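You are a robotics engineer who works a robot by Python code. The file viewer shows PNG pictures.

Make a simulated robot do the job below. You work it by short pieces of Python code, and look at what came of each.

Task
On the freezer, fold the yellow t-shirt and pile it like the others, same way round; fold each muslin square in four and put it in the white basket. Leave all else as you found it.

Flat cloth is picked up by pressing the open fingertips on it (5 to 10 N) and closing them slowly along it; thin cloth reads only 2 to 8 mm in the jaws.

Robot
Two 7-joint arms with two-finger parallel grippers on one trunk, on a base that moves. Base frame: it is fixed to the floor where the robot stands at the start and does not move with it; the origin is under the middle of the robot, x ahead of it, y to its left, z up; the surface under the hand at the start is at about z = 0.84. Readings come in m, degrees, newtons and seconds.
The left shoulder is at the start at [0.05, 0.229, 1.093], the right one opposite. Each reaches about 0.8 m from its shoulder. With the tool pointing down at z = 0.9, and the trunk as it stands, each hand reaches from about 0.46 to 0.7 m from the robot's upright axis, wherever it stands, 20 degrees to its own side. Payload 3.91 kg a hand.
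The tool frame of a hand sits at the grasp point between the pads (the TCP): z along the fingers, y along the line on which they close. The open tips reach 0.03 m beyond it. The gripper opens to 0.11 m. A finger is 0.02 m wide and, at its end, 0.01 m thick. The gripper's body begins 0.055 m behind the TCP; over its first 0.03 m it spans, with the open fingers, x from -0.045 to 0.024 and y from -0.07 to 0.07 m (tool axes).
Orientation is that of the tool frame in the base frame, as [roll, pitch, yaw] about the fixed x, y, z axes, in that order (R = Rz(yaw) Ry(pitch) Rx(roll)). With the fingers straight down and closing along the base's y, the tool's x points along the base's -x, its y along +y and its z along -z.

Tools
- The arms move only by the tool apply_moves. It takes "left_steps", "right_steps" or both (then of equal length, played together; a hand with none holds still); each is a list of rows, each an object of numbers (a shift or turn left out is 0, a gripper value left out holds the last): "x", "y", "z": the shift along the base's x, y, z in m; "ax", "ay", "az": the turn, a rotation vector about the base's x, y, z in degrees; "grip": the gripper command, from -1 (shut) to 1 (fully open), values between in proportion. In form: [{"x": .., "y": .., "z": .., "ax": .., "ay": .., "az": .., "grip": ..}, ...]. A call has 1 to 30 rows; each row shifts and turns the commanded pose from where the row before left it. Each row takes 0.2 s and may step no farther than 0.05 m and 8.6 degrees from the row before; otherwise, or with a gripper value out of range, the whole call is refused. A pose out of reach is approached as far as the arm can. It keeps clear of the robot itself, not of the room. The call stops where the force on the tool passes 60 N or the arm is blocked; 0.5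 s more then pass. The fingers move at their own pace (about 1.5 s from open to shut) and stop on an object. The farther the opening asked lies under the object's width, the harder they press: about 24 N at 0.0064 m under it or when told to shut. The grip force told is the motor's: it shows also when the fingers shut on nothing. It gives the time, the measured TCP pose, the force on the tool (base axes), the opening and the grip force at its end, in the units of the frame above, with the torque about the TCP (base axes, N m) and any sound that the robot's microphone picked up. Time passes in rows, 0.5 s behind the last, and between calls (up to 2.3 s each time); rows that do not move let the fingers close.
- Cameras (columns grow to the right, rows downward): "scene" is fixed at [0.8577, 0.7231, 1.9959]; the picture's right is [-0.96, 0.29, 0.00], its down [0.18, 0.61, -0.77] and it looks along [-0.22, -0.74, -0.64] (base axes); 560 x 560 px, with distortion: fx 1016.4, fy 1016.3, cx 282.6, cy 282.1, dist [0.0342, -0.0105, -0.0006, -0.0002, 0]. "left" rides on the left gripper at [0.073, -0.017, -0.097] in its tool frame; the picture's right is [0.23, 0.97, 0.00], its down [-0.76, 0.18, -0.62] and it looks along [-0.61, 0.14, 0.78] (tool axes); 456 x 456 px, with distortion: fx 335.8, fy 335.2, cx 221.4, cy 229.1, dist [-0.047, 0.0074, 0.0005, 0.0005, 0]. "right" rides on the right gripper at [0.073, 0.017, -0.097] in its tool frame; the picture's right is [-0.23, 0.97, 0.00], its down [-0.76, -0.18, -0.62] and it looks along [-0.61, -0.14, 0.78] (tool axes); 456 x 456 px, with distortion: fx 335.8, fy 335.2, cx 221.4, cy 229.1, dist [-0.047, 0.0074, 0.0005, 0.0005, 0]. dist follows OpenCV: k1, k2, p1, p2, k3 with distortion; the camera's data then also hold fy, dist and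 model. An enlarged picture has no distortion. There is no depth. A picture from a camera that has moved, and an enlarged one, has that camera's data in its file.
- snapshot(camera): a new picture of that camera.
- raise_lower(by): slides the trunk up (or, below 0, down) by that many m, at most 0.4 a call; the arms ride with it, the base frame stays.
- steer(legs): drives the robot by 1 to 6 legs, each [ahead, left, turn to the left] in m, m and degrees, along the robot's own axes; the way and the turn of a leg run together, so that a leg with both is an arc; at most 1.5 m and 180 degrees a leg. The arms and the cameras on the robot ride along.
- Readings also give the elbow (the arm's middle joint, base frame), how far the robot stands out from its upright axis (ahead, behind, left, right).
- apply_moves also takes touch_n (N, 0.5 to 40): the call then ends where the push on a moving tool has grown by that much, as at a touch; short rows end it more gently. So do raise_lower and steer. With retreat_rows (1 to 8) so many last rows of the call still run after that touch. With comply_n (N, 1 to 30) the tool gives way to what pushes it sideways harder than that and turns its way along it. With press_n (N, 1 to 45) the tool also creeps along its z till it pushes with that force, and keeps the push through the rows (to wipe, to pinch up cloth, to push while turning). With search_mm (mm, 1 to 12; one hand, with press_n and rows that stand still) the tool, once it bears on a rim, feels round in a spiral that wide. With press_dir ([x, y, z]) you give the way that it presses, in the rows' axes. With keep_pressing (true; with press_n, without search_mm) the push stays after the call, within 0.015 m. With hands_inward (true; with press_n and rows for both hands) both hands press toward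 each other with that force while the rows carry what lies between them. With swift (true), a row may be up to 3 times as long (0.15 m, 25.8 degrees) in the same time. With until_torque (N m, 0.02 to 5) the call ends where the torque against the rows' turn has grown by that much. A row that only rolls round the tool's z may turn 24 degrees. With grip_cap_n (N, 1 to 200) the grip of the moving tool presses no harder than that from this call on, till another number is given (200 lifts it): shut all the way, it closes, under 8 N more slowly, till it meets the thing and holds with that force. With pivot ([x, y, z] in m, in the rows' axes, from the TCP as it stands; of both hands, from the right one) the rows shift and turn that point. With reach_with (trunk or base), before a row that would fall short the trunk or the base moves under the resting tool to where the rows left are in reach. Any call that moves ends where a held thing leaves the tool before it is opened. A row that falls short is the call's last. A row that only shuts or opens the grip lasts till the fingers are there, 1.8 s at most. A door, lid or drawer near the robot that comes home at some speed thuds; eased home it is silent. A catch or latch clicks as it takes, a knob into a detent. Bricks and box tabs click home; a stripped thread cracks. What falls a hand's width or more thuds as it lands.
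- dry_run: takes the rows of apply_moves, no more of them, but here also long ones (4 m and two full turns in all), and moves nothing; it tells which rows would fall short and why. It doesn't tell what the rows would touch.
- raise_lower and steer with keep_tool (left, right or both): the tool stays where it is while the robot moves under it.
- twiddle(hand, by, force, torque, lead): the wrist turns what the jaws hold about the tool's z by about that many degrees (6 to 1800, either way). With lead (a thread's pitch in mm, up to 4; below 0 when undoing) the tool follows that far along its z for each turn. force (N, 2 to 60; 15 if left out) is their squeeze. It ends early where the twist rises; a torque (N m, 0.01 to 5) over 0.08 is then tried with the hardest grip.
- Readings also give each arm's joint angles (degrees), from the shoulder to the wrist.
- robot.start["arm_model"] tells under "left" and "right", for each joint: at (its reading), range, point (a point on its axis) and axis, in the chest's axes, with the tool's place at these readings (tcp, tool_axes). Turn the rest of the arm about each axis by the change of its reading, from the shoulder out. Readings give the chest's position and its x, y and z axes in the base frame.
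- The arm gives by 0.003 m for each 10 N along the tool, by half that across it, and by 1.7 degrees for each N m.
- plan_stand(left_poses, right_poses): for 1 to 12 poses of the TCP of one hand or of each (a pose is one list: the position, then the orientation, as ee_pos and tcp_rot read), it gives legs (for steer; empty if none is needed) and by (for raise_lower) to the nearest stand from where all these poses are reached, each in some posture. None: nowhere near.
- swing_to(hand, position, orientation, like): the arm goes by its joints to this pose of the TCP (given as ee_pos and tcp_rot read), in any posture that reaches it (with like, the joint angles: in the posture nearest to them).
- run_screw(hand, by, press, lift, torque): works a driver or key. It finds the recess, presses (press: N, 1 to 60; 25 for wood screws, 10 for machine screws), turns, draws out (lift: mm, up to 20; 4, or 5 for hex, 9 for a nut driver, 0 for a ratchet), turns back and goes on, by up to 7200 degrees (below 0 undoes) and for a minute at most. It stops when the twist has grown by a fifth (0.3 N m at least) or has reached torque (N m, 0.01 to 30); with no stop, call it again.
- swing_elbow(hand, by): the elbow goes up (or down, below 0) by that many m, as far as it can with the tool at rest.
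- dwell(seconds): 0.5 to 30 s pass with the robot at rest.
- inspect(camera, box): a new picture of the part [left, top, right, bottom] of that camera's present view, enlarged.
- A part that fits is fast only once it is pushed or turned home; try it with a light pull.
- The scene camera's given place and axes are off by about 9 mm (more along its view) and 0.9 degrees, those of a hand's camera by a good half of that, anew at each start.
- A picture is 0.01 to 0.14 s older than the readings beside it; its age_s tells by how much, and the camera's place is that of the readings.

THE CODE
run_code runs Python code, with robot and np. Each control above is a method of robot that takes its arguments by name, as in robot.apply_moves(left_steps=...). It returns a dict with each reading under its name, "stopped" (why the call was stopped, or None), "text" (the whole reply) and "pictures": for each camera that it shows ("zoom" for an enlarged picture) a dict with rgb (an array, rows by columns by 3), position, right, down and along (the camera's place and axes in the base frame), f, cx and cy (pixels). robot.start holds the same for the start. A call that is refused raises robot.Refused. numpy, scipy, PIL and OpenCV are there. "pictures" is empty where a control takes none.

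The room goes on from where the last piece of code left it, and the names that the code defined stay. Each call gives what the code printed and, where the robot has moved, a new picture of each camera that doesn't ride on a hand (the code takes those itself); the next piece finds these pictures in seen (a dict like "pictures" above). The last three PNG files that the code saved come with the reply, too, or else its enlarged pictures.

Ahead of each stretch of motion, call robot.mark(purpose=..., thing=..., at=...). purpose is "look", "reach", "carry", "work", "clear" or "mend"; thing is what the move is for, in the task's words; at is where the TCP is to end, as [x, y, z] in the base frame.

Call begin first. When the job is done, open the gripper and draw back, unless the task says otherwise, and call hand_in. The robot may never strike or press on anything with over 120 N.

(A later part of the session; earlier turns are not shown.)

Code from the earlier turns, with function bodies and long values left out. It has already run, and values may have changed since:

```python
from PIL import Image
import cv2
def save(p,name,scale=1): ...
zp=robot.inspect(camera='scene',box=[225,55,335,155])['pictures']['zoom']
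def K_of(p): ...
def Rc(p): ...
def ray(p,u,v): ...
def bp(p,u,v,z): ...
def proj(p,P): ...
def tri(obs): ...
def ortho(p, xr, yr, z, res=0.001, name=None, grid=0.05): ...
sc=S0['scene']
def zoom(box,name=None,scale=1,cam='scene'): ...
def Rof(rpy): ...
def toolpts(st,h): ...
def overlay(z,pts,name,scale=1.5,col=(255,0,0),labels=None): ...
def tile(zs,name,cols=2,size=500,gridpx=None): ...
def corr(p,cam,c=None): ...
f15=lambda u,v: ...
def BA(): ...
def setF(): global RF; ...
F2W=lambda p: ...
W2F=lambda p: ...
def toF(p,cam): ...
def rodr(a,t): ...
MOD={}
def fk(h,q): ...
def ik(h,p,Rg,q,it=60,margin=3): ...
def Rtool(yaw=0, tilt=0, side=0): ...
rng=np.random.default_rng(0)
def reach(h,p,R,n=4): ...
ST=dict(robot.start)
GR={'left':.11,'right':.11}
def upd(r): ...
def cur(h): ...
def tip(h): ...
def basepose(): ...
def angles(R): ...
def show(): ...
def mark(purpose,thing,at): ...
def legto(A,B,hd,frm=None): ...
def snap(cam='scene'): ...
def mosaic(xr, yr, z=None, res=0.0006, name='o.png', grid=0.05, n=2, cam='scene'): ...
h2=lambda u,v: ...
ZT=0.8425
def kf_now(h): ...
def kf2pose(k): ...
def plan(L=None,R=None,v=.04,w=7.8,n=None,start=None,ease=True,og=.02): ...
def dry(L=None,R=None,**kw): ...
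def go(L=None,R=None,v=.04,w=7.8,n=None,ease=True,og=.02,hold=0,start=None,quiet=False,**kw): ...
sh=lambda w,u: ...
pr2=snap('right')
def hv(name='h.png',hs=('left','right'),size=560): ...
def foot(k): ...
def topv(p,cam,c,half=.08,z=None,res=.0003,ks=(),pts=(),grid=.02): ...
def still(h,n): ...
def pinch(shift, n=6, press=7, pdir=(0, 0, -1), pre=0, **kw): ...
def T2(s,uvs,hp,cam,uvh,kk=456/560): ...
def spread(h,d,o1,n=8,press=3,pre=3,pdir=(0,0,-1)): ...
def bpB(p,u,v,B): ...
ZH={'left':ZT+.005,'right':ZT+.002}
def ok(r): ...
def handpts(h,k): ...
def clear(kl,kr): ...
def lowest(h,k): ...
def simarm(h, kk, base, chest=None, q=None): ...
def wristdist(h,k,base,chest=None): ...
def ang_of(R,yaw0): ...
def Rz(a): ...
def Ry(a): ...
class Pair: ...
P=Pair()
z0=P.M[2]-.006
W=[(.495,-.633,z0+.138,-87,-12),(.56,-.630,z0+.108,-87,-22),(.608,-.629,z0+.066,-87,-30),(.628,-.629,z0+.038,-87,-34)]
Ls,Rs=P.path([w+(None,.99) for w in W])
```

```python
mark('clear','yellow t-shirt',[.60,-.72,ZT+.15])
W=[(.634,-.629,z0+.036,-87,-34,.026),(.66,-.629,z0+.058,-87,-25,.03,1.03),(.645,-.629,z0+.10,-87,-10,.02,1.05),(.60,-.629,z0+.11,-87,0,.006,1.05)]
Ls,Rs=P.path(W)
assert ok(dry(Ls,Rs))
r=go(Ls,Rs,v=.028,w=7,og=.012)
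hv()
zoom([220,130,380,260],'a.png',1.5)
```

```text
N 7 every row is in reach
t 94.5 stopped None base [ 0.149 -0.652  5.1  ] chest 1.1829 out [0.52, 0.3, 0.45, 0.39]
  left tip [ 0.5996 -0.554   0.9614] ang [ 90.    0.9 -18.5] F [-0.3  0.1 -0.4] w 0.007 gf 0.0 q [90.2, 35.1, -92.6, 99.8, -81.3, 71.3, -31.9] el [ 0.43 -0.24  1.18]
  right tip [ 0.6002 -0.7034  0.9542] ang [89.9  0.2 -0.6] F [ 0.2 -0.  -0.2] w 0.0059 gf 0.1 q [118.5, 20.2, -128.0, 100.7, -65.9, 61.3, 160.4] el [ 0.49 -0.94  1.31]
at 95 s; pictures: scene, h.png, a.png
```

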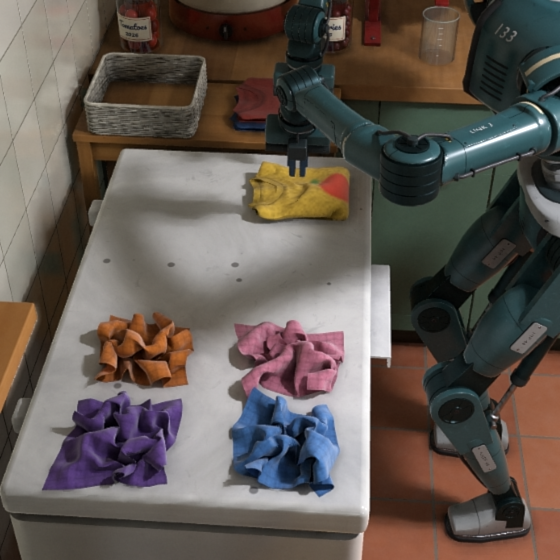

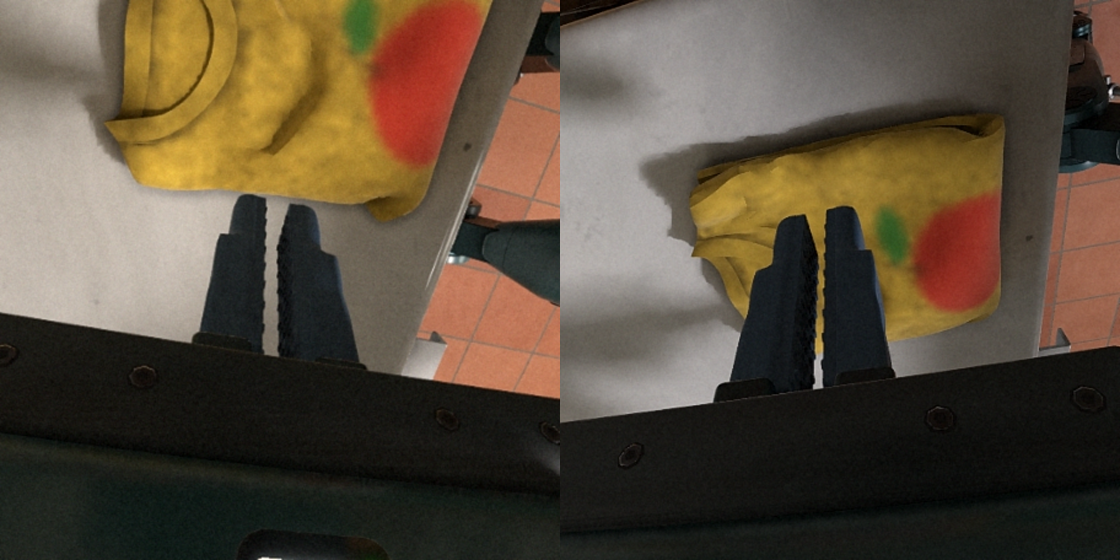

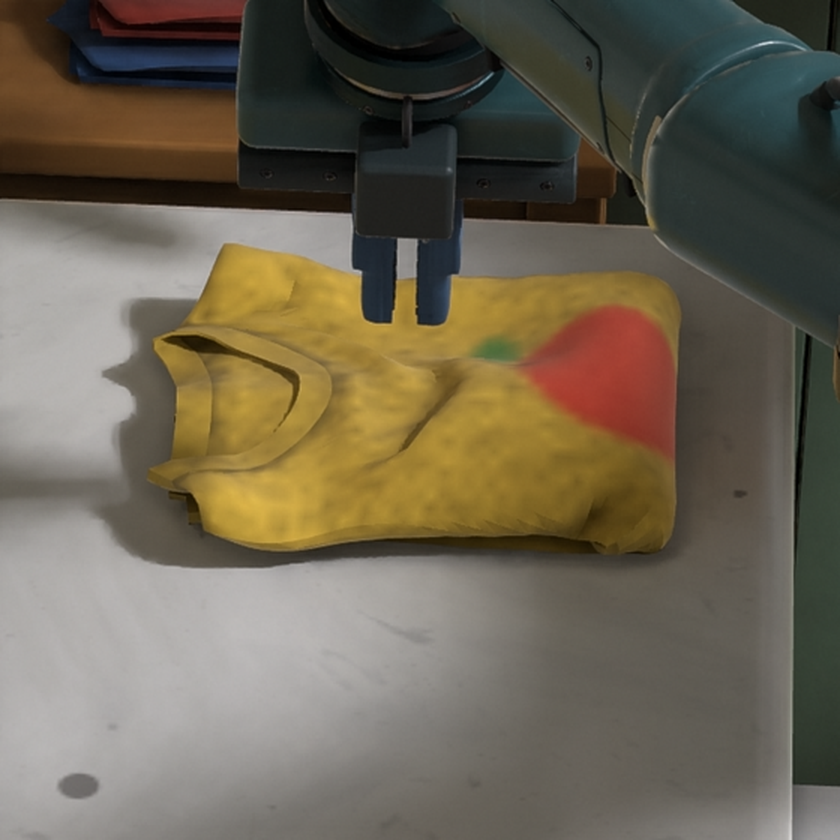

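```python
sz=zoom([220,130,380,260]);pl,pr=snap('left'),snap('right')
f=lambda u,v:f15(u,v)
print('collar tip L',T2(sz,f(149,480),pl,'left',(105,123)))
print('collar tip R',T2(sz,f(153,340),pr,'right',(132,255)))
print('leaf L',T2(sz,f(495,349),pr,'right',(332,233)))
print('front neck',T2(sz,f(300,383),pl,'left',(213,45)))
print('fold corner R',T2(sz,f(672,285),pr,'right',(440,120)))
print('shoulder R',T2(sz,f(223,243),pr,'right',(132,200)))
print('shoulder L',T2(sz,f(203,530),pl,'left',(138,183)))
tile([topv(pl,'left',(.595,-.63),z=ZH['left']+.025,half=.12,res=.0004),topv(pr,'right',(.595,-.63),z=ZH['right']+.025,half=.12,res=.0004)],'a.png',size=600)
tile([topv(pr2,'right',(.66,-.945),z=ZT+.04,half=.15,res=.0005),topv(zp,'scene',(.66,-.945),z=ZT+.04,half=.15,res=.0005)],'b.png',size=600)
```

```text
collar tip L [ 0.6937 -0.5704  0.017   0.0013]
collar tip R [ 7.013e-01 -6.540e-01  2.090e-02  3.000e-04]
leaf L [ 5.738e-01 -6.465e-01  2.880e-02  1.000e-04]
front neck [ 0.6417 -0.6206  0.0275  0.0022]
fold corner R [ 0.5098 -0.6989  0.025   0.0007]
shoulder R [ 6.778e-01 -6.966e-01  3.650e-02  6.000e-04]
shoulder L [ 0.6716 -0.541   0.0177  0.0013]
at 95 s; pictures: a.png, b.png
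```

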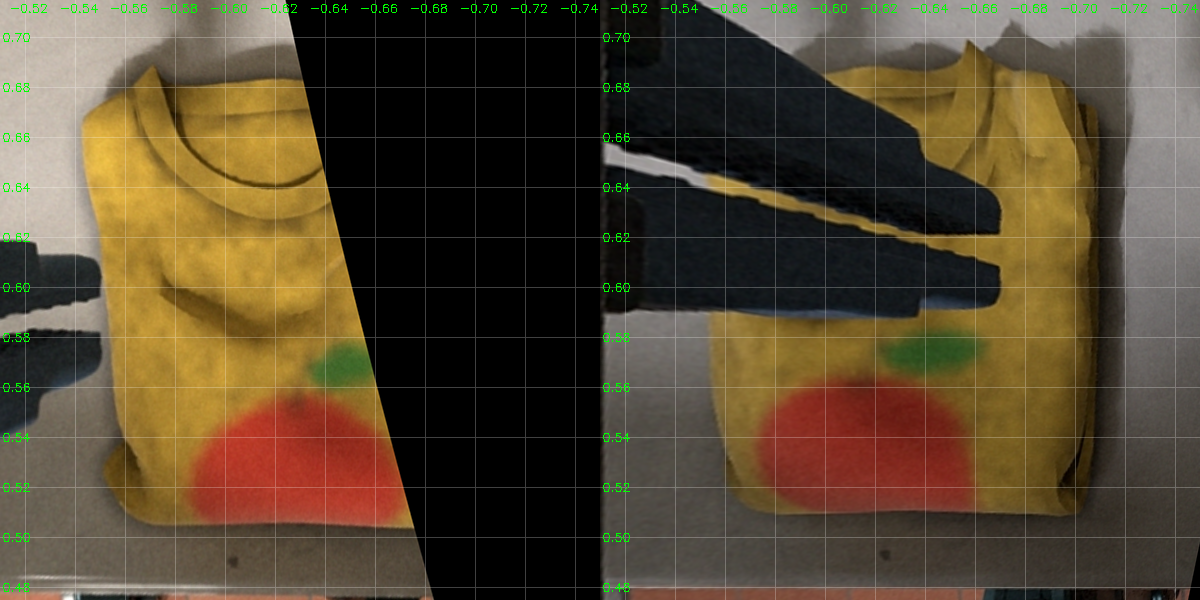

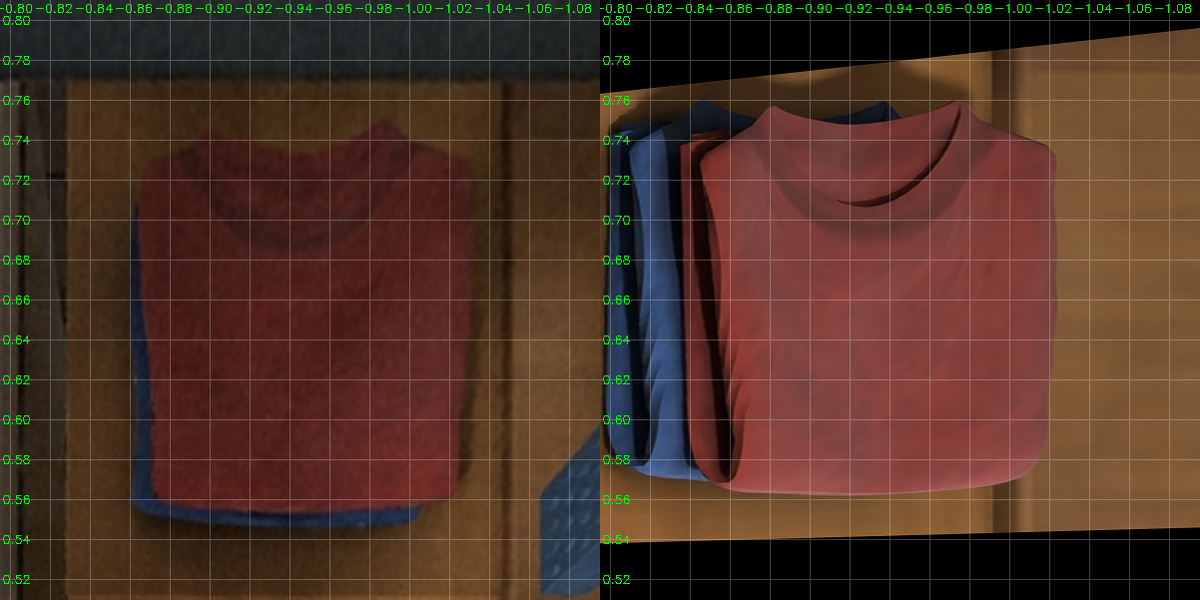

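```python
sF=toF(sc,'scene')
for n,(u,v) in dict(beaker=(438,55),cherry=(330,43),tomato=(140,43),red1=(372,42),red2=(497,46),cooker=(235,40)).items():
    b=bp(sF,u,v,.84); print(n,b.round(3))
print('beaker top',bpB(sF,441,14,bp(sF,438,55,.84)[1]).round(3))
def kfR(p,R,g,yaw0): return np.r_[p,ang_of(R,yaw0),g]
def lev(h,A,B,z,g,tilt=70):
    return kfR([A,B,z],Rz(-26 if h=='left' else 0)@Rtool(90,tilt,0),g,90 if h=='left' else -270)
print(lev('left',.45,-.575,ZT,.06),lev('right',.45,-.68,ZT,.06),clear(lev('left',.45,-.575,ZT,.06),lev('right',.45,-.68,ZT,.06)))
for base in((0,-.70,-5),(0.0,-.72,0),(-.03,-.70,-8)):
  for h,dB in(('left',.052),('right',-.052)):
    K=[lev(h,.40,-.627+dB,ZT+.013,.06),lev(h,.455,-.627+dB,ZT+.013,.06),lev(h,.5,-.7+dB,ZT+.22,0),lev(h,.70,-.942+dB,ZT+.19,0),lev(h,.603,-.942+dB,ZT+.055,0)]
    k0=kf_now(h);k0[:3]+=[base[0]-.149,base[1]+.652,0]
    o,ks=plan(**{'L' if h=='left' else 'R':K},start={h:k0})
    E,Q=simarm(h,ks[h],base); print(base,h,E.max().round(4),Q.min(0).round(),Q.max(0).round())
```

```text
beaker [ 0.303 -1.242  0.84 ]
cherry [ 0.561 -1.283  0.84 ]
tomato [ 1.02  -1.244  0.84 ]
red1 [ 0.46  -1.296  0.84 ]
red2 [ 0.158 -1.299  0.84 ]
cooker [ 0.793 -1.279  0.84 ]
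beaker top [ 0.307 -1.242  0.944]
[  0.45        -0.575        0.8425      35.03987507  57.62804857
 -50.29787262   0.06      ] [ 4.500e-01 -6.800e-01  8.425e-01 -2.700e+02  7.000e+01  0.000e+00
  6.000e-02] 0.010356545089565385
(0, -0.7, -5) left 0.0169 [ -33.  -18. -144.   57. -161.   26. -111.] [111.  71.  -1. 139. -83.  70.  45.]
(0, -0.7, -5) right 0.2768 [  75.  -20. -144.   68. -161.   20.  154.] [167.  53. -89. 109. -53.  64. 169.]
(0.0, -0.72, 0) left 0.0271 [ -27.  -20. -144.   54. -161.   26.  -93.] [103.  66. -12. 136. -82.  71.  56.]
(0.0, -0.72, 0) right 0.2825 [  72.  -20. -144.   66. -161.   23.  157.] [167.  59. -89. 111. -49.  63. 169.]
(-0.03, -0.7, -8) left 0.0231 [ -30.  -15. -144.   51. -161.   27. -104.] [106.  73.  -0. 136. -84.  70.  43.]
(-0.03, -0.7, -8) right 0.2578 [  22.  -20. -144.   62. -161.   26.   46.] [156.  36.  21. 106. -59.  67. 169.]
at 95 s; pictures: none, as the robot has not moved
```

```python
def ikbest(h,k,base,chest=1.183,n=10,branch=1):
    Rb=Rz(base[2]);o=np.array([base[0],base[1],chest]);p,R=kf2pose(np.array(k,float));p=Rb.T@(p-o);R=Rb.T@R
    lim=np.degrees(MOD[h]['lim']);best=(-99,None)
    for i in range(n):
        s=np.radians([rng.uniform(20,120),rng.uniform(10,70),rng.uniform(-130,-30),90,rng.uniform(-140,-40),60,rng.uniform(-150,150)])
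        q,e=ik(h,p,R,s,it=40,margin=0)
        if e<1e-3 and q[5]*branch>0:
            d=np.degrees(q);m=np.minimum(d-lim[:,0],lim[:,1]-d).min()
            if m>best[0]: best=(m,d)
    return best
base=(0.0,-.70,0)
for h,dB,sg in(('left',.055,-1),('right',-.055,1)):
  for roll in(90,270):
    for phi,tilt in((20,55),(35,55),(35,70),(50,70)):
        out=[]
        for A,B,z in((.455,-.627,.013),(.70,-.942,.19),(.603,-.942,.055)):
            k=kfR([A,B+dB,ZT+z],Rz(sg*phi)@Rtool(roll,tilt,0),0,0)
            m,d=ikbest(h,k,base,n=8); out.append((int(m),None if d is None else d[4:].round().astype(int).tolist()))
        print(h,roll,phi,tilt,out)
```

```text
left 90 20 55 [(-99, None), (2, [-130, 45, -40]), (9, [-148, 49, 1])]
left 90 35 55 [(0, [-164, 37, -47]), (9, [-113, 36, -63]), (15, [-147, 34, -9])]
left 90 35 70 [(0, [-164, 20, -71]), (13, [-150, 20, -3]), (-99, None)]
left 90 50 70 [(24, [-139, 1, -80]), (17, [-89, 14, -96]), (15, [-148, 23, -85])]
left 270 20 55 [(-99, None), (2, [-138, 47, 137]), (3, [-138, 43, -167])]
left 270 35 55 [(1, [-162, 38, 129]), (9, [-111, 35, 118]), (11, [-152, 40, 154])]
left 270 35 70 [(25, [-137, 31, 68]), (14, [-149, 25, 155]), (-99, None)]
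left 270 50 70 [(32, [-100, 17, 50]), (17, [-88, 14, 82]), (14, [-149, 23, 97])]
right 90 20 55 [(-99, None), (62, [-101, 35, 98]), (34, [-130, 28, 113])]
right 90 35 55 [(-99, None), (64, [-70, 40, 58]), (56, [-90, 32, 62])]
right 90 35 70 [(0, [-164, 37, 66]), (68, [-65, 31, 44]), (58, [-59, 20, 26])]
right 90 50 70 [(10, [-153, 26, 93]), (48, [-67, 60, 23]), (68, [-21, 37, -6])]
right 270 20 55 [(-99, None), (58, [-99, 33, -81]), (34, [-129, 29, -69])]
right 270 35 55 [(-99, None), (52, [-89, 51, -119]), (54, [-88, 29, -117])]
right 270 35 70 [(0, [-164, 37, -114]), (38, [-72, 34, -134]), (20, [-63, 21, -151])]
right 270 50 70 [(0, [-164, 23, -70]), (16, [-74, 63, -156]), (5, [-63, 50, -166])]
at 95 s; pictures: none, as the robot has not moved
```

```python
mark('reach','yellow t-shirt',[.572,-.630,ZT+.05])
Ls=[[.58,-.47,ZT+.14,100,5,-10,.02],[.56,-.40,ZT+.16,110,10,0,.03]];Rs=[[.585,-.66,ZT+.08,-265,0,0,.006],[.572,-.630,ZT+.028,-260,0,0,.006]]
assert ok(dry(Ls,Rs))
r=go(Ls,Rs,v=.035,quiet=True)
mark('carry','yellow t-shirt',[.494,-.630,ZT+.045])
r=spread('right',np.array([-.079,0]),.006,n=6,press=2,pre=4)
zoom([240,130,400,260],'a.png',1.5)
q,im=mosaic((0.38,0.70),(-0.78,-0.50),ZT+.015,res=.0004,grid=.02)
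```

```text
N 5 every row is in reach
t 98.8 stopped None base [ 0.149 -0.652  5.1  ] chest 1.1831 out [0.48, 0.3, 0.54, 0.3]
  left tip [ 0.5601 -0.4003  1.0021] ang [ 1.102e+02  9.900e+00 -1.000e-01] F [-0.2  0.  -0.1] w 0.031 gf 0.0 q [101.4, 56.0, -96.5, 118.4, -91.3, 84.1, -12.4] el [ 0.34 -0.16  1.22]
  right tip [ 0.4933 -0.6306  0.8635] ang [99.9  0.1  0.2] F [ 0.4 -0.2  0.8] w 0.0059 gf 0.1 q [121.1, -6.4, -140.4, 110.3, -64.6, 33.5, 173.1] el [ 0.48 -0.81  1.33]
at 99 s; pictures: scene, a.png, o.png
```

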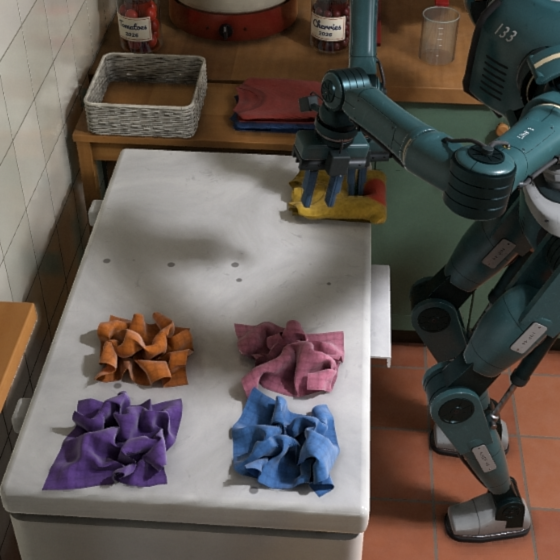

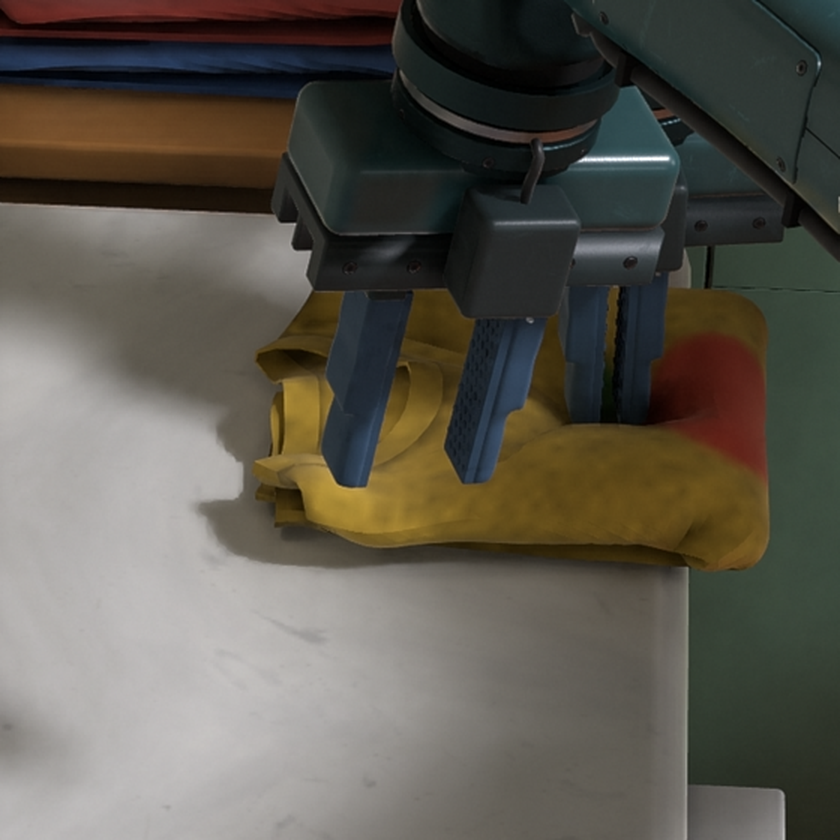

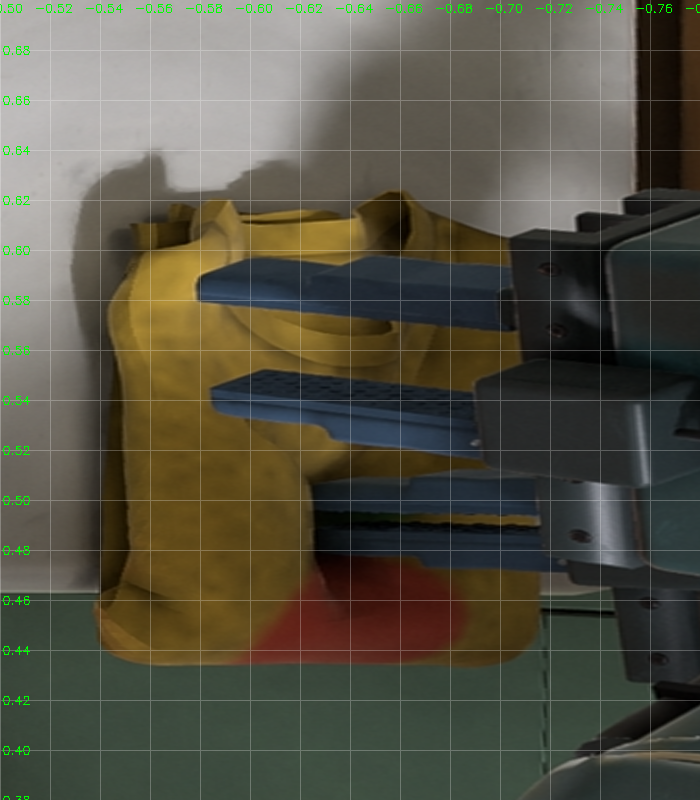

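```python
k=kf_now('right')
r=go(None,[[k[0]-.009,k[1],k[2]-.001,*k[3:]],[k[0]-.010,k[1],k[2]+.02,*k[3:]],[k[0]-.005,k[1]-.06,k[2]+.06,-255,8,0,.03]],v=.02,quiet=True)
mark('reach','yellow t-shirt',[.435,-.645,ZT+.02])
upd(robot.steer(legs=[legto(0.0,-0.55,0)])); show(); assert not ST['stopped']
def lev(A,B,z,g,tilt=65,phi=35): return kfR([A,B,z],Rz(phi)@Rtool(90,tilt,0),g,-290)
print(lev(.456,-.62,ZT,.08))
for tilt,phi in((65,35),(55,35),(65,45),(55,25)):
    K=[lev(.385,-.67,ZT+.035,.08,tilt,phi),lev(.456,-.62,ZT+.012,.08,tilt,phi),lev(.47,-.66,ZT+.2,0,tilt,phi),lev(.68,-.935,ZT+.2,0,tilt,phi),lev(.592,-.935,ZT+.055,0,tilt,phi)]
    dry(None,K)
q,im=mosaic((0.38,0.70),(-0.78,-0.50),ZT+.015,res=.0004,grid=.02)
```

```text
t 103.0 stopped None base [-0.001 -0.555  0.1  ] chest 1.1829 out [0.48, 0.3, 0.54, 0.3]
  left tip [ 0.4316 -0.3369  1.0023] ang [105.1  10.   -0.9] F [-0.4  0.1  0.2] w 0.031 gf 0.1 q [101.4, 56.0, -96.5, 118.4, -91.3, 84.1, -12.4] el [ 0.24 -0.08  1.22]
  right tip [ 0.335  -0.6198  0.924 ] ang [99.8  8.1 -0.8] F [ 0.1 -0.1  0. ] w 0.0302 gf 0.1 q [141.5, -6.4, -146.3, 127.4, -66.0, 22.6, 173.0] el [ 0.25 -0.74  1.41]
[ 4.56000000e-01 -6.20000000e-01  8.42500000e-01 -2.11113561e+02
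  4.79365936e+01  5.08894897e+01  8.00000000e-02]
N 53 right hand would fall short: row 1, 2, 3, 4, 5, 6, 7, 8, 9, 10, 11, 12, 13, 14, 15, 16, 17, 18, 19, 20, 21 (row 1: joint 3, 7 at its end (1 is at the shoulder); short by 0.02 m and 14.0 degrees; another posture of the arm reaches the last pose; with reach_with the robot looks for a place from which the rows are in reach)
N 47 right hand would fall short: row 1, 2, 3, 4, 5, 6, 7, 8, 9, 10, 11, 12, 13, 14, 15, 16, 17, 18, 19 (row 1: joint 3, 7 at its end (1 is at the shoulder); short by 0.023 m and 14.0 degrees; another posture of the arm reaches the last pose; with reach_with the robot looks for a place from which the rows are in reach)
N 54 right hand would fall short: row 1, 2, 3, 4, 5, 6, 7, 8, 9, 10, 11, 12, 13, 14, 15, 16, 17, 18, 19 (row 1: joint 3, 7 at its end (1 is at the shoulder); short by 0.019 m and 13.0 degrees; another posture of the arm reaches the last pose; with reach_with the robot looks for a place from which the rows are in reach)
N 45 right hand would fall short: row 1, 2, 3, 4, 5, 6, 7, 8, 9, 10, 11, 12, 13, 14, 15, 16, 17, 18, 19, 20 (row 1: joint 3, 7 at its end (1 is at the shoulder); short by 0.024 m and 14.0 degrees; another posture of the arm reaches the last pose; with reach_with the robot looks for a place from which the rows are in reach)
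at 103 s; pictures: scene, o.png
```

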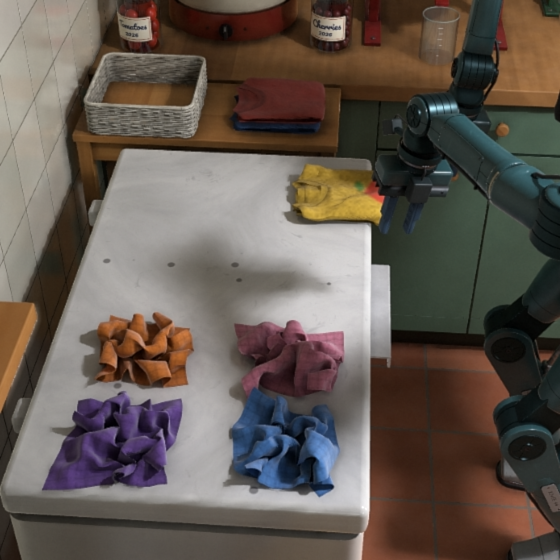

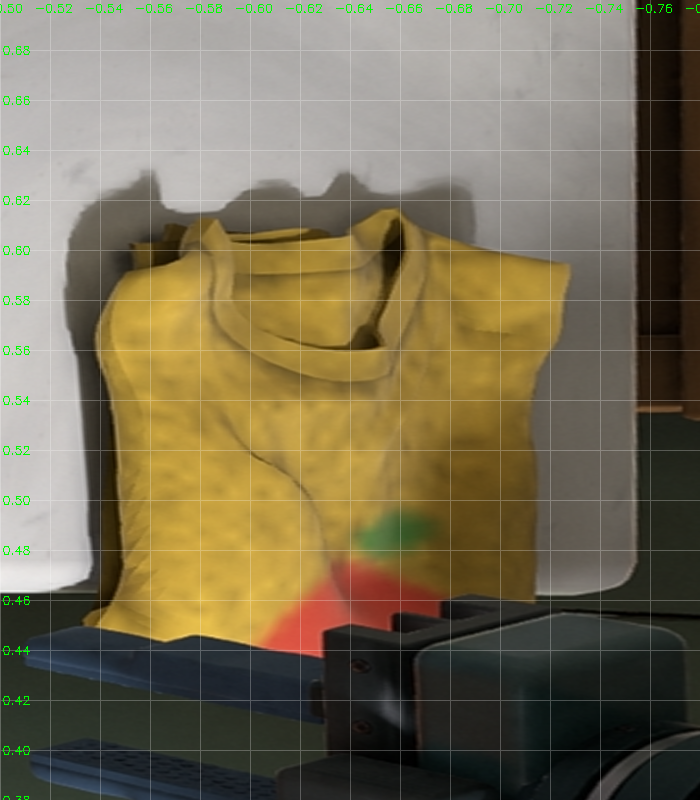

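```python
def jpath(h,q1,n=12):
    b=basepose();o=np.array([b[0],b[1],ST['chest position'][2]]);q0=np.array(ST[h+'_joint angles'])
    for t in np.linspace(0,1,n):
        x,R,Pj,_=fk(h,np.radians(q0+(np.array(q1)-q0)*t)); print(round(t,2),'tip',(o+Rz(b[2])@(x+.03*R[:,2])).round(3),'wrist',(o+Rz(b[2])@Pj[5]).round(2),'elbow',(o+Rz(b[2])@Pj[3]).round(2))
b=basepose()
for tilt,phi in((65,35),(55,35),(65,45),(55,45)):
  for br in(1,-1):
    k0=lev(.385,-.67,ZT+.035,.08,tilt,phi)
    m,d=ikbest('right',k0,b,n=30,branch=br); 
    if d is None: print(tilt,phi,br,None); continue
    K=[lev(.456,-.62,ZT+.012,.08,tilt,phi),lev(.47,-.66,ZT+.2,0,tilt,phi),lev(.68,-.935,ZT+.2,0,tilt,phi),lev(.592,-.935,ZT+.055,0,tilt,phi)]
    o,ks=plan(None,K,start={'right':k0});E,Q=simarm('right',ks['right'],b,q=d)
    print(tilt,phi,br,int(m),d.round(),E.max().round(4),Q.min(0).round(),Q.max(0).round())
```

```text
65 35 1 8 [ -22.   32.  -16.  134. -156.   37.   87.] 0.0004 [ -22.   21.  -24.   64. -159.   37.   31.] [ 47.  37.   9. 137. -97.  75.  96.]
65 35 -1 9 [  50.   65. -102.  134.  -32.  -42.    2.] 0.0004 [  39.   50. -133.   64.  -32.  -44. -169.] [118.  72. -55. 137. 154.  -6.   2.]
55 35 1 5 [ -13.   35.  -21.  137. -158.   53.   97.] 0.0005 [ -13.   24.  -29.   62. -161.   53.   41.] [  54.   37.    5.  137. -107.   89.  102.]
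55 35 -1 6 [  87.   55. -136.  137.  -17.  -49.   10.] 0.0005 [  79.   40. -144.   62.  -17.  -49. -163.] [ 133.   69. -105.  137.  151.  -15.   14.]
65 45 1 12 [ -17.   42.  -17.  131. -136.   33.   76.] 0.0005 [ -17.   29.  -27.   50. -140.   33.   19.] [ 56.  43.   0. 132. -84.  74.  90.]
65 45 -1 12 [ 49.  69. -97. 131. -32. -25.  -1.] 0.0005 [  49.   51. -144.   50.  -32.  -27.  -43.] [126.  69. -97. 132.  47.  50.   7.]
55 45 1 9 [   7.   60.  -43.  134. -152.   37.  112.] 0.0005 [   7.   43.  -49.   48. -152.   37.   28.] [ 66.  60. -25. 134. -76.  73. 112.]
55 45 -1 9 [ 46.  68. -86. 134.   8. -31. -35.] 0.0005 [  46.   52.  -88.   48.    8.  -59. -165.] [ 86.  70. -75. 134. 138. -31. -35.]
at 103 s; pictures: none, as the robot has not moved
```

```python
k0=lev(.375,-.685,ZT+.045,.08,60,45)
m,d=ikbest('right',k0,b,n=30,branch=1);print(m,d.round())
jpath('right',d)
K=[lev(.456,-.62,ZT+.012,.08,60,45),lev(.47,-.66,ZT+.2,0,60,45),lev(.68,-.935,ZT+.2,0,60,45),lev(.592,-.935,ZT+.055,0,60,45)]
o,ks=plan(None,K,start={'right':k0});E,Q=simarm('right',ks['right'],b,q=d);print(E.max(),Q[::4].round())
for q_ in Q[::4]:
    x,R,Pj,_=fk('right',np.radians(q_)); print((np.array([b[0],b[1],1.183])+Pj[3]).round(2),(np.array([b[0],b[1],1.183])+Pj[5]).round(2))
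```

```text
8.54113638674113 [ -11.   56.  -24.  135. -145.   32.   98.]
0.0 tip [ 0.335 -0.621  0.924] wrist [ 0.3  -0.62  1.14] elbow [ 0.25 -0.74  1.41]
0.09 tip [ 0.258 -0.553  0.901] wrist [ 0.28 -0.59  1.12] elbow [ 0.3  -0.77  1.36]
0.18 tip [ 0.195 -0.493  0.914] wrist [ 0.25 -0.58  1.11] elbow [ 0.34 -0.79  1.3 ]
0.27 tip [ 0.159 -0.445  0.95 ] wrist [ 0.24 -0.57  1.11] elbow [ 0.35 -0.82  1.23]
0.36 tip [ 0.155 -0.413  0.995] wrist [ 0.24 -0.58  1.12] elbow [ 0.35 -0.85  1.16]
0.45 tip [ 0.181 -0.401  1.032] wrist [ 0.25 -0.59  1.11] elbow [ 0.33 -0.88  1.09]
0.55 tip [ 0.227 -0.408  1.05 ] wrist [ 0.27 -0.62  1.1 ] elbow [ 0.29 -0.91  1.04]
0.64 tip [ 0.28  -0.437  1.044] wrist [ 0.28 -0.65  1.08] elbow [ 0.24 -0.94  1.  ]
0.73 tip [ 0.329 -0.483  1.016] wrist [ 0.28 -0.69  1.06] elbow [ 0.19 -0.97  0.97]
0.82 tip [ 0.362 -0.544  0.974] wrist [ 0.27 -0.74  1.03] elbow [ 0.13 -0.99  0.97]
0.91 tip [ 0.377 -0.614  0.927] wrist [ 0.26 -0.78  1.01] elbow [ 0.08 -1.02  0.98]
1.0 tip [ 0.375 -0.685  0.887] wrist [ 0.24 -0.82  1.  ] elbow [ 0.03 -1.04  1.  ]
0.000460254124902774 [[ -11.   56.  -24.  135. -145.   32.   98.]
 [   9.   37.  -37.  118. -146.   39.   91.]
 [  25.   43.  -29.  131. -132.   60.  100.]
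 [  29.   50.  -21.  124. -113.   59.   90.]
 [  40.   50.  -18.   87.  -91.   64.   55.]
 [  60.   42.  -21.   49.  -89.   73.   31.]
 [  40.   46.  -16.   62.  -84.   66.   28.]]
[ 0.03 -1.04  1.  ] [ 0.24 -0.82  1.  ]
[ 0.11 -0.96  0.93] [ 0.32 -0.76  0.97]
[ 0.16 -0.99  0.98] [ 0.33 -0.78  1.12]
[ 0.16 -1.02  1.01] [ 0.37 -0.84  1.15]
[ 0.2  -1.02  1.04] [ 0.47 -0.98  1.15]
[ 0.26 -0.99  1.08] [ 0.54 -1.07  1.15]
[ 0.21 -1.    1.03] [ 0.5  -1.07  1.06]
at 103 s; pictures: none, as the robot has not moved
```

```python
def rest(tilt,phi): return [lev(.456,-.62,ZT+.012,.08,tilt,phi),lev(.47,-.66,ZT+.2,0,tilt,phi),lev(.68,-.935,ZT+.2,0,tilt,phi),lev(.592,-.935,ZT+.055,0,tilt,phi)]
for tilt,phi in((60,45),(50,45),(50,55),(60,60),(45,35)):
    K=[lev(.37,-.68,ZT+.08,.05,10,phi),lev(.385,-.685,ZT+.045,.08,tilt,phi)]
    print(tilt,phi); dry(None,K); dry(None,K+rest(tilt,phi)[:1])
```

```text
60 45
N 16 every row is in reach
N 20 every row is in reach
50 45
N 14 every row is in reach
N 18 every row is in reach
50 55
N 15 every row is in reach
N 19 every row is in reach
60 60
N 18 every row is in reach
N 22 every row is in reach
45 35
N 11 every row is in reach
N 15 every row is in reach
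at 103 s; pictures: scene
```

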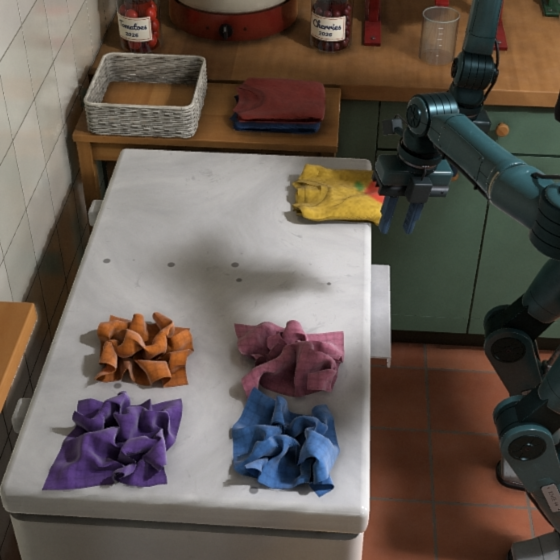

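```python
def lev(A,B,z,g,tilt=60,phi=40): return kfR([A,B,z],Ry(-tilt)@Rtool(90,0,phi),g,-240)
for tilt,phi in((60,40),(55,45),(65,45),(50,40)):
    K=[kfR([.37,-.68,ZT+.08],Rz(45)@Rtool(90,10,0),.05,-240),lev(.385,-.685,ZT+.04,.08,tilt,phi)]
    print(tilt,phi,K[1].round(2)); dry(None,K+rest(tilt,phi)[:1]);dry(None,K+rest(tilt,phi))
```

```text
60 40 [ 3.8000e-01 -6.8000e-01  8.8000e-01 -2.2193e+02  4.1560e+01  5.9210e+01
  8.0000e-02]
N 21 every row is in reach
N 45 every row is in reach
55 45 [ 3.8000e-01 -6.8000e-01  8.8000e-01 -2.2472e+02  3.5400e+01  6.0160e+01
  8.0000e-02]
N 21 every row is in reach
N 44 every row is in reach
65 45 [ 3.800e-01 -6.800e-01  8.800e-01 -2.134e+02  3.986e+01  6.709e+01
  8.000e-02]
N 22 every row is in reach
N 46 every row is in reach
50 40 [ 3.8000e-01 -6.8000e-01  8.8000e-01 -2.3255e+02  3.5930e+01  5.2550e+01
  8.0000e-02]
N 20 every row is in reach
N 43 every row is in reach
at 103 s; pictures: scene
```

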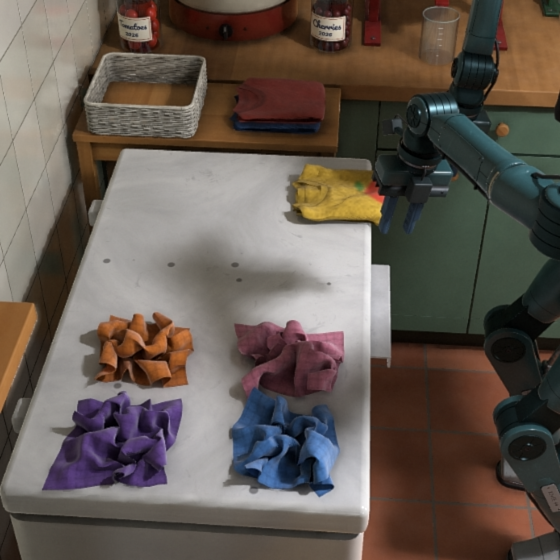

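```python
def lev(A,B,z,g,tilt=65,phi=40): return kfR([A,B,z],Ry(-tilt)@Rtool(90,0,phi),g,-240)
K=[kfR([.365,-.68,ZT+.08],Rz(45)@Rtool(90,10,0),.05,-240),lev(.39,-.678,ZT+.03,.085)]
assert ok(dry(None,K+[lev(.456,-.62,ZT+.012,.085)]))
r=go(None,K)
pr=hv(hs=('right',))[0]
zoom([280,120,440,260],'a.png',1.5)
```

```text
N 22 every row is in reach
t 107.8 stopped None base [-0.001 -0.555  0.   ] chest 1.1827 out [0.48, 0.3, 0.54, 0.55]
  left tip [ 0.4314 -0.3369  1.0025] ang [105.1  10.   -0.9] F [-0.   0.1 -0.2] w 0.031 gf 0.1 q [101.5, 56.0, -96.4, 118.4, -91.3, 84.2, -12.5] el [ 0.24 -0.08  1.22]
  right tip [ 0.3895 -0.6782  0.8728] ang [143.9  43.7  63.2] F [ 0.3 -0.1  0. ] w 0.0837 gf 0.1 q [-12.0, 54.7, -30.2, 127.4, -161.7, 12.8, 125.5] el [ 0.03 -1.03  1.  ]
at 108 s; pictures: scene, h.png, a.png
```

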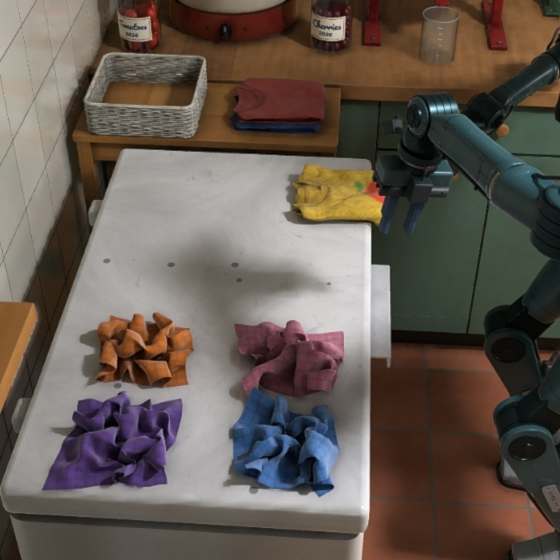

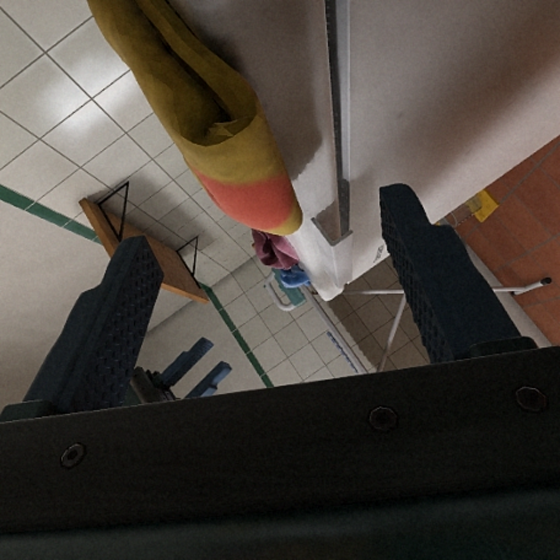

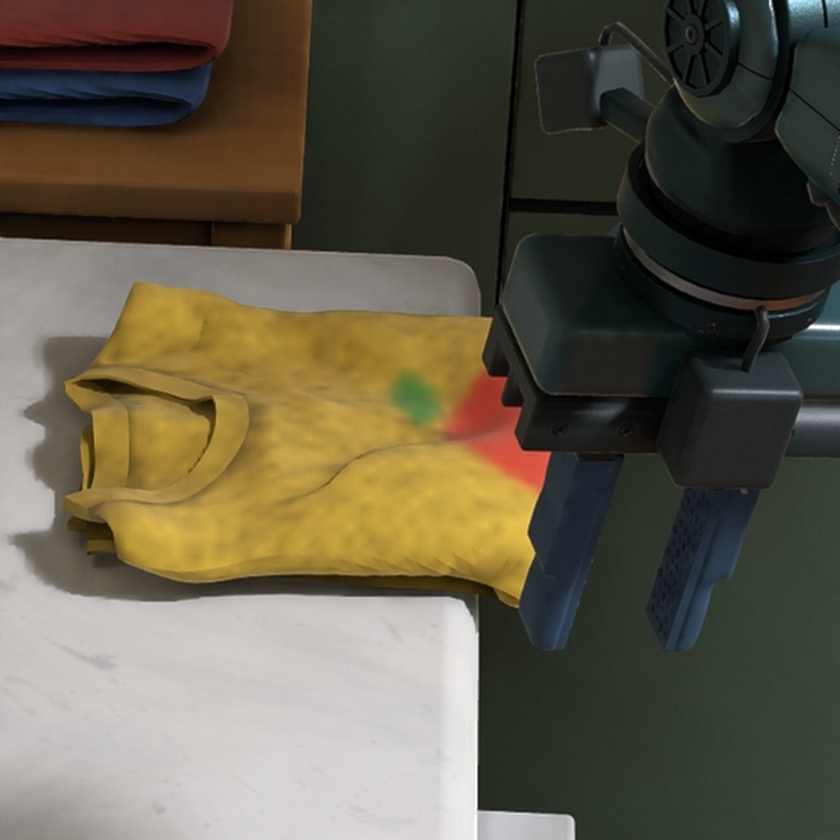

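```python
p=toF(pr,'right');k=456/560
def sideview(p,B,xr,zr,res=.0003,name='a.png',grid=.02,pts=()):
    xs=np.arange(xr[0],xr[1],res);zs=np.arange(zr[1],zr[0],-res);Z,X=np.meshgrid(zs,xs,indexing='ij')
    uv=proj(p,np.stack([X.ravel(),np.full(X.size,B),Z.ravel()+ZT],1)).astype(np.float32)
    im=np.ascontiguousarray(cv2.remap(p['rgb'],uv[:,0].reshape(X.shape),uv[:,1].reshape(X.shape),cv2.INTER_CUBIC))
    for x in np.arange(np.ceil(xr[0]/grid)*grid,xr[1],grid):
        c=int((x-xr[0])/res);cv2.line(im,(c,0),(c,im.shape[0]),(200,200,200),1);cv2.putText(im,'%.2f'%x,(c-15,12),0,.4,(0,255,0),1)
    for z in np.arange(np.ceil(zr[0]/grid)*grid,zr[1],grid):
        c=int((zr[1]-z)/res);cv2.line(im,(0,c),(im.shape[1],c),(200,200,200),1);cv2.putText(im,'%.2f'%z,(2,c),0,.4,(0,255,0),1)
    for x,z in pts: cv2.circle(im,(int((x-xr[0])/res),int((zr[1]-z)/res)),3,(255,0,0),-1)
    if name: Image.fromarray(im).save(name)
    return im
print(p['position'])
tile([sideview(p,-.70,(.38,.56),(-.09,.09),name=None),sideview(p,-.625,(.38,.56),(-.09,.09),name=None)],'a.png',size=600)
```

```text
[ 0.33817637 -0.81852182  0.87373793]
at 108 s; pictures: a.png
```

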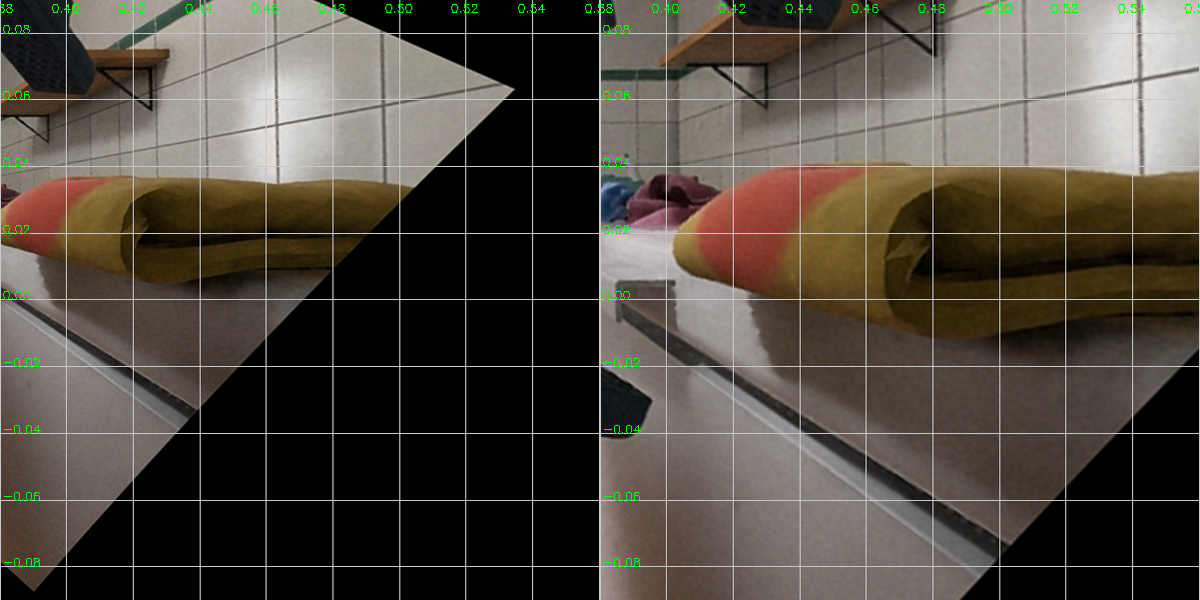

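```python
mark('reach','yellow t-shirt',[.434,-.634,ZT+.022])
r=go(None,[lev(.454,-.615,ZT+.013,.08)],v=.025)
assert abs(ST['right_wrist_force'][0])<3
r=upd(robot.apply_moves(right_steps=[dict(grip=-1)],grip_cap_n=10));GR['right']=0;show()
pr=hv(hs=('right',))[0]
zoom([280,120,440,260],'a.png',1.5)
```

```text
t 109.2 stopped None base [-0.001 -0.555  0.   ] chest 1.1828 out [0.48, 0.3, 0.54, 0.47]
  left tip [ 0.4314 -0.3369  1.0022] ang [105.  10.  -1.] F [-0.1  0.3 -0.4] w 0.031 gf 0.1 q [101.4, 56.0, -96.5, 118.4, -91.3, 84.1, -12.4] el [ 0.24 -0.08  1.22]
  right tip [ 0.4538 -0.6137  0.8549] ang [144.   44.1  63.1] F [ 0.2  0.2 -0.3] w 0.0806 gf 0.0 q [1.2, 34.7, -34.8, 115.3, -150.1, 23.2, 105.3] el [ 0.07 -0.95  0.92]
t 113.9 stopped None base [-0.001 -0.555  0.   ] chest 1.1828 out [0.48, 0.3, 0.54, 0.47]
  left tip [ 0.4311 -0.3369  1.0023] ang [105.1  10.   -0.9] F [-0.1  0.2 -0.3] w 0.031 gf 0.2 q [101.4, 56.0, -96.5, 118.4, -91.3, 84.1, -12.4] el [ 0.24 -0.08  1.22]
  right tip [ 0.4539 -0.6139  0.8561] ang [144.7  44.4  63.8] F [ 0.4 -0.3  2.4] w 0.0077 gf 10.5 q [1.0, 34.7, -34.7, 115.2, -150.1, 22.4, 104.9] el [ 0.07 -0.95  0.92]
at 114 s; pictures: scene, h.png, a.png
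```

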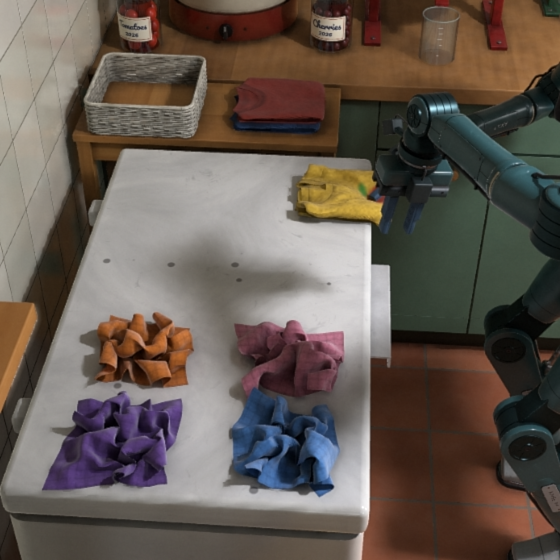

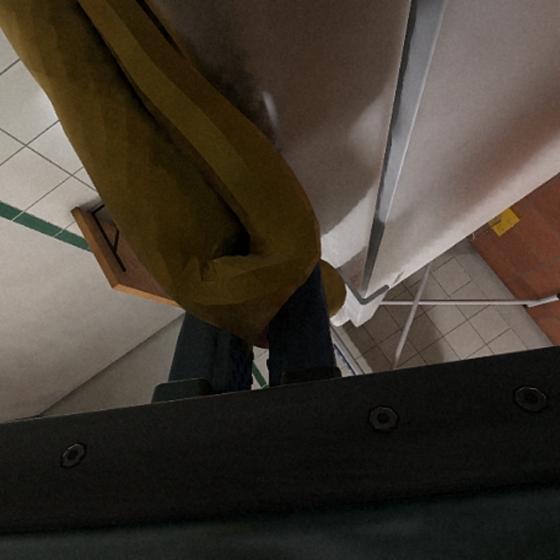

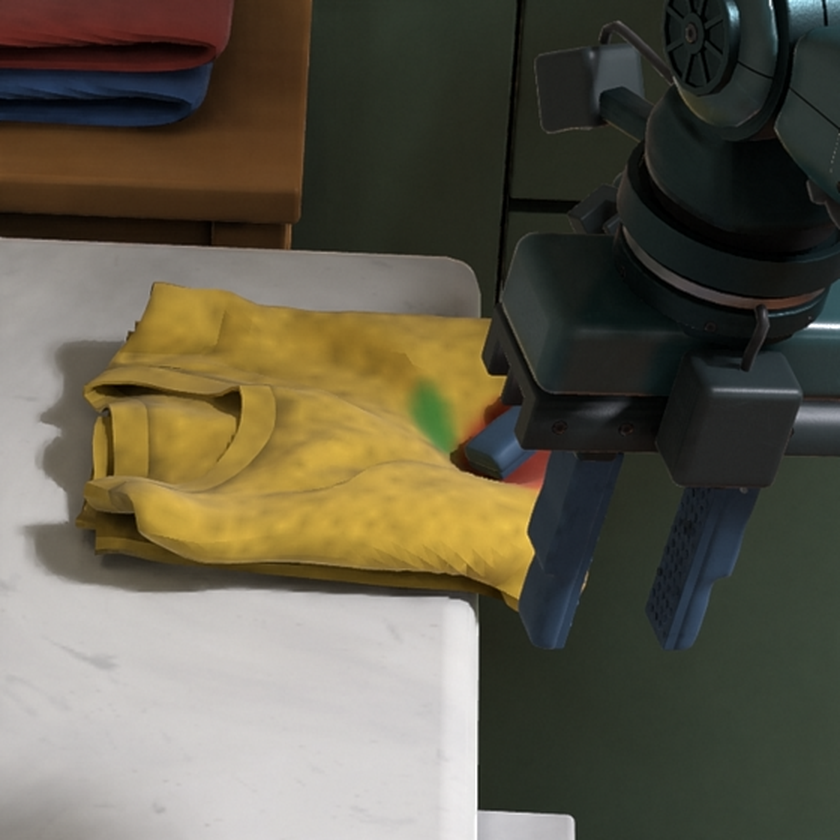

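```python
mark('carry','yellow t-shirt',[.57,-.95,ZT+.065])
K=[lev(.475,-.615,ZT+.07,0,70),lev(.54,-.64,ZT+.16,0,80),lev(.58,-.72,ZT+.20,0,85)]
assert ok(dry(None,K))
r=go(None,K,v=.028)
pr=hv(hs=('right',))[0]
zoom([220,50,420,250],'a.png',1.5)
```

```text
N 8 every row is in reach
t 117.4 stopped None base [-0.001 -0.555  0.   ] chest 1.1837 out [0.59, 0.3, 0.54, 0.55]
  left tip [ 0.4314 -0.3369  1.0022] ang [105.1  10.   -0.9] F [-0.  -0.2 -0.4] w 0.031 gf 0.1 q [101.3, 56.0, -96.5, 118.4, -91.4, 84.0, -12.4] el [ 0.24 -0.08  1.22]
  right tip [ 0.5798 -0.7197  1.0412] ang [171.8  49.9  83.5] F [ 0.5 -0.  -0.5] w 0.0074 gf 10.2 q [35.5, 56.9, -44.6, 107.8, -106.8, 8.4, 83.6] el [ 0.17 -1.03  1.04]
at 118 s; pictures: scene, h.png, a.png
```

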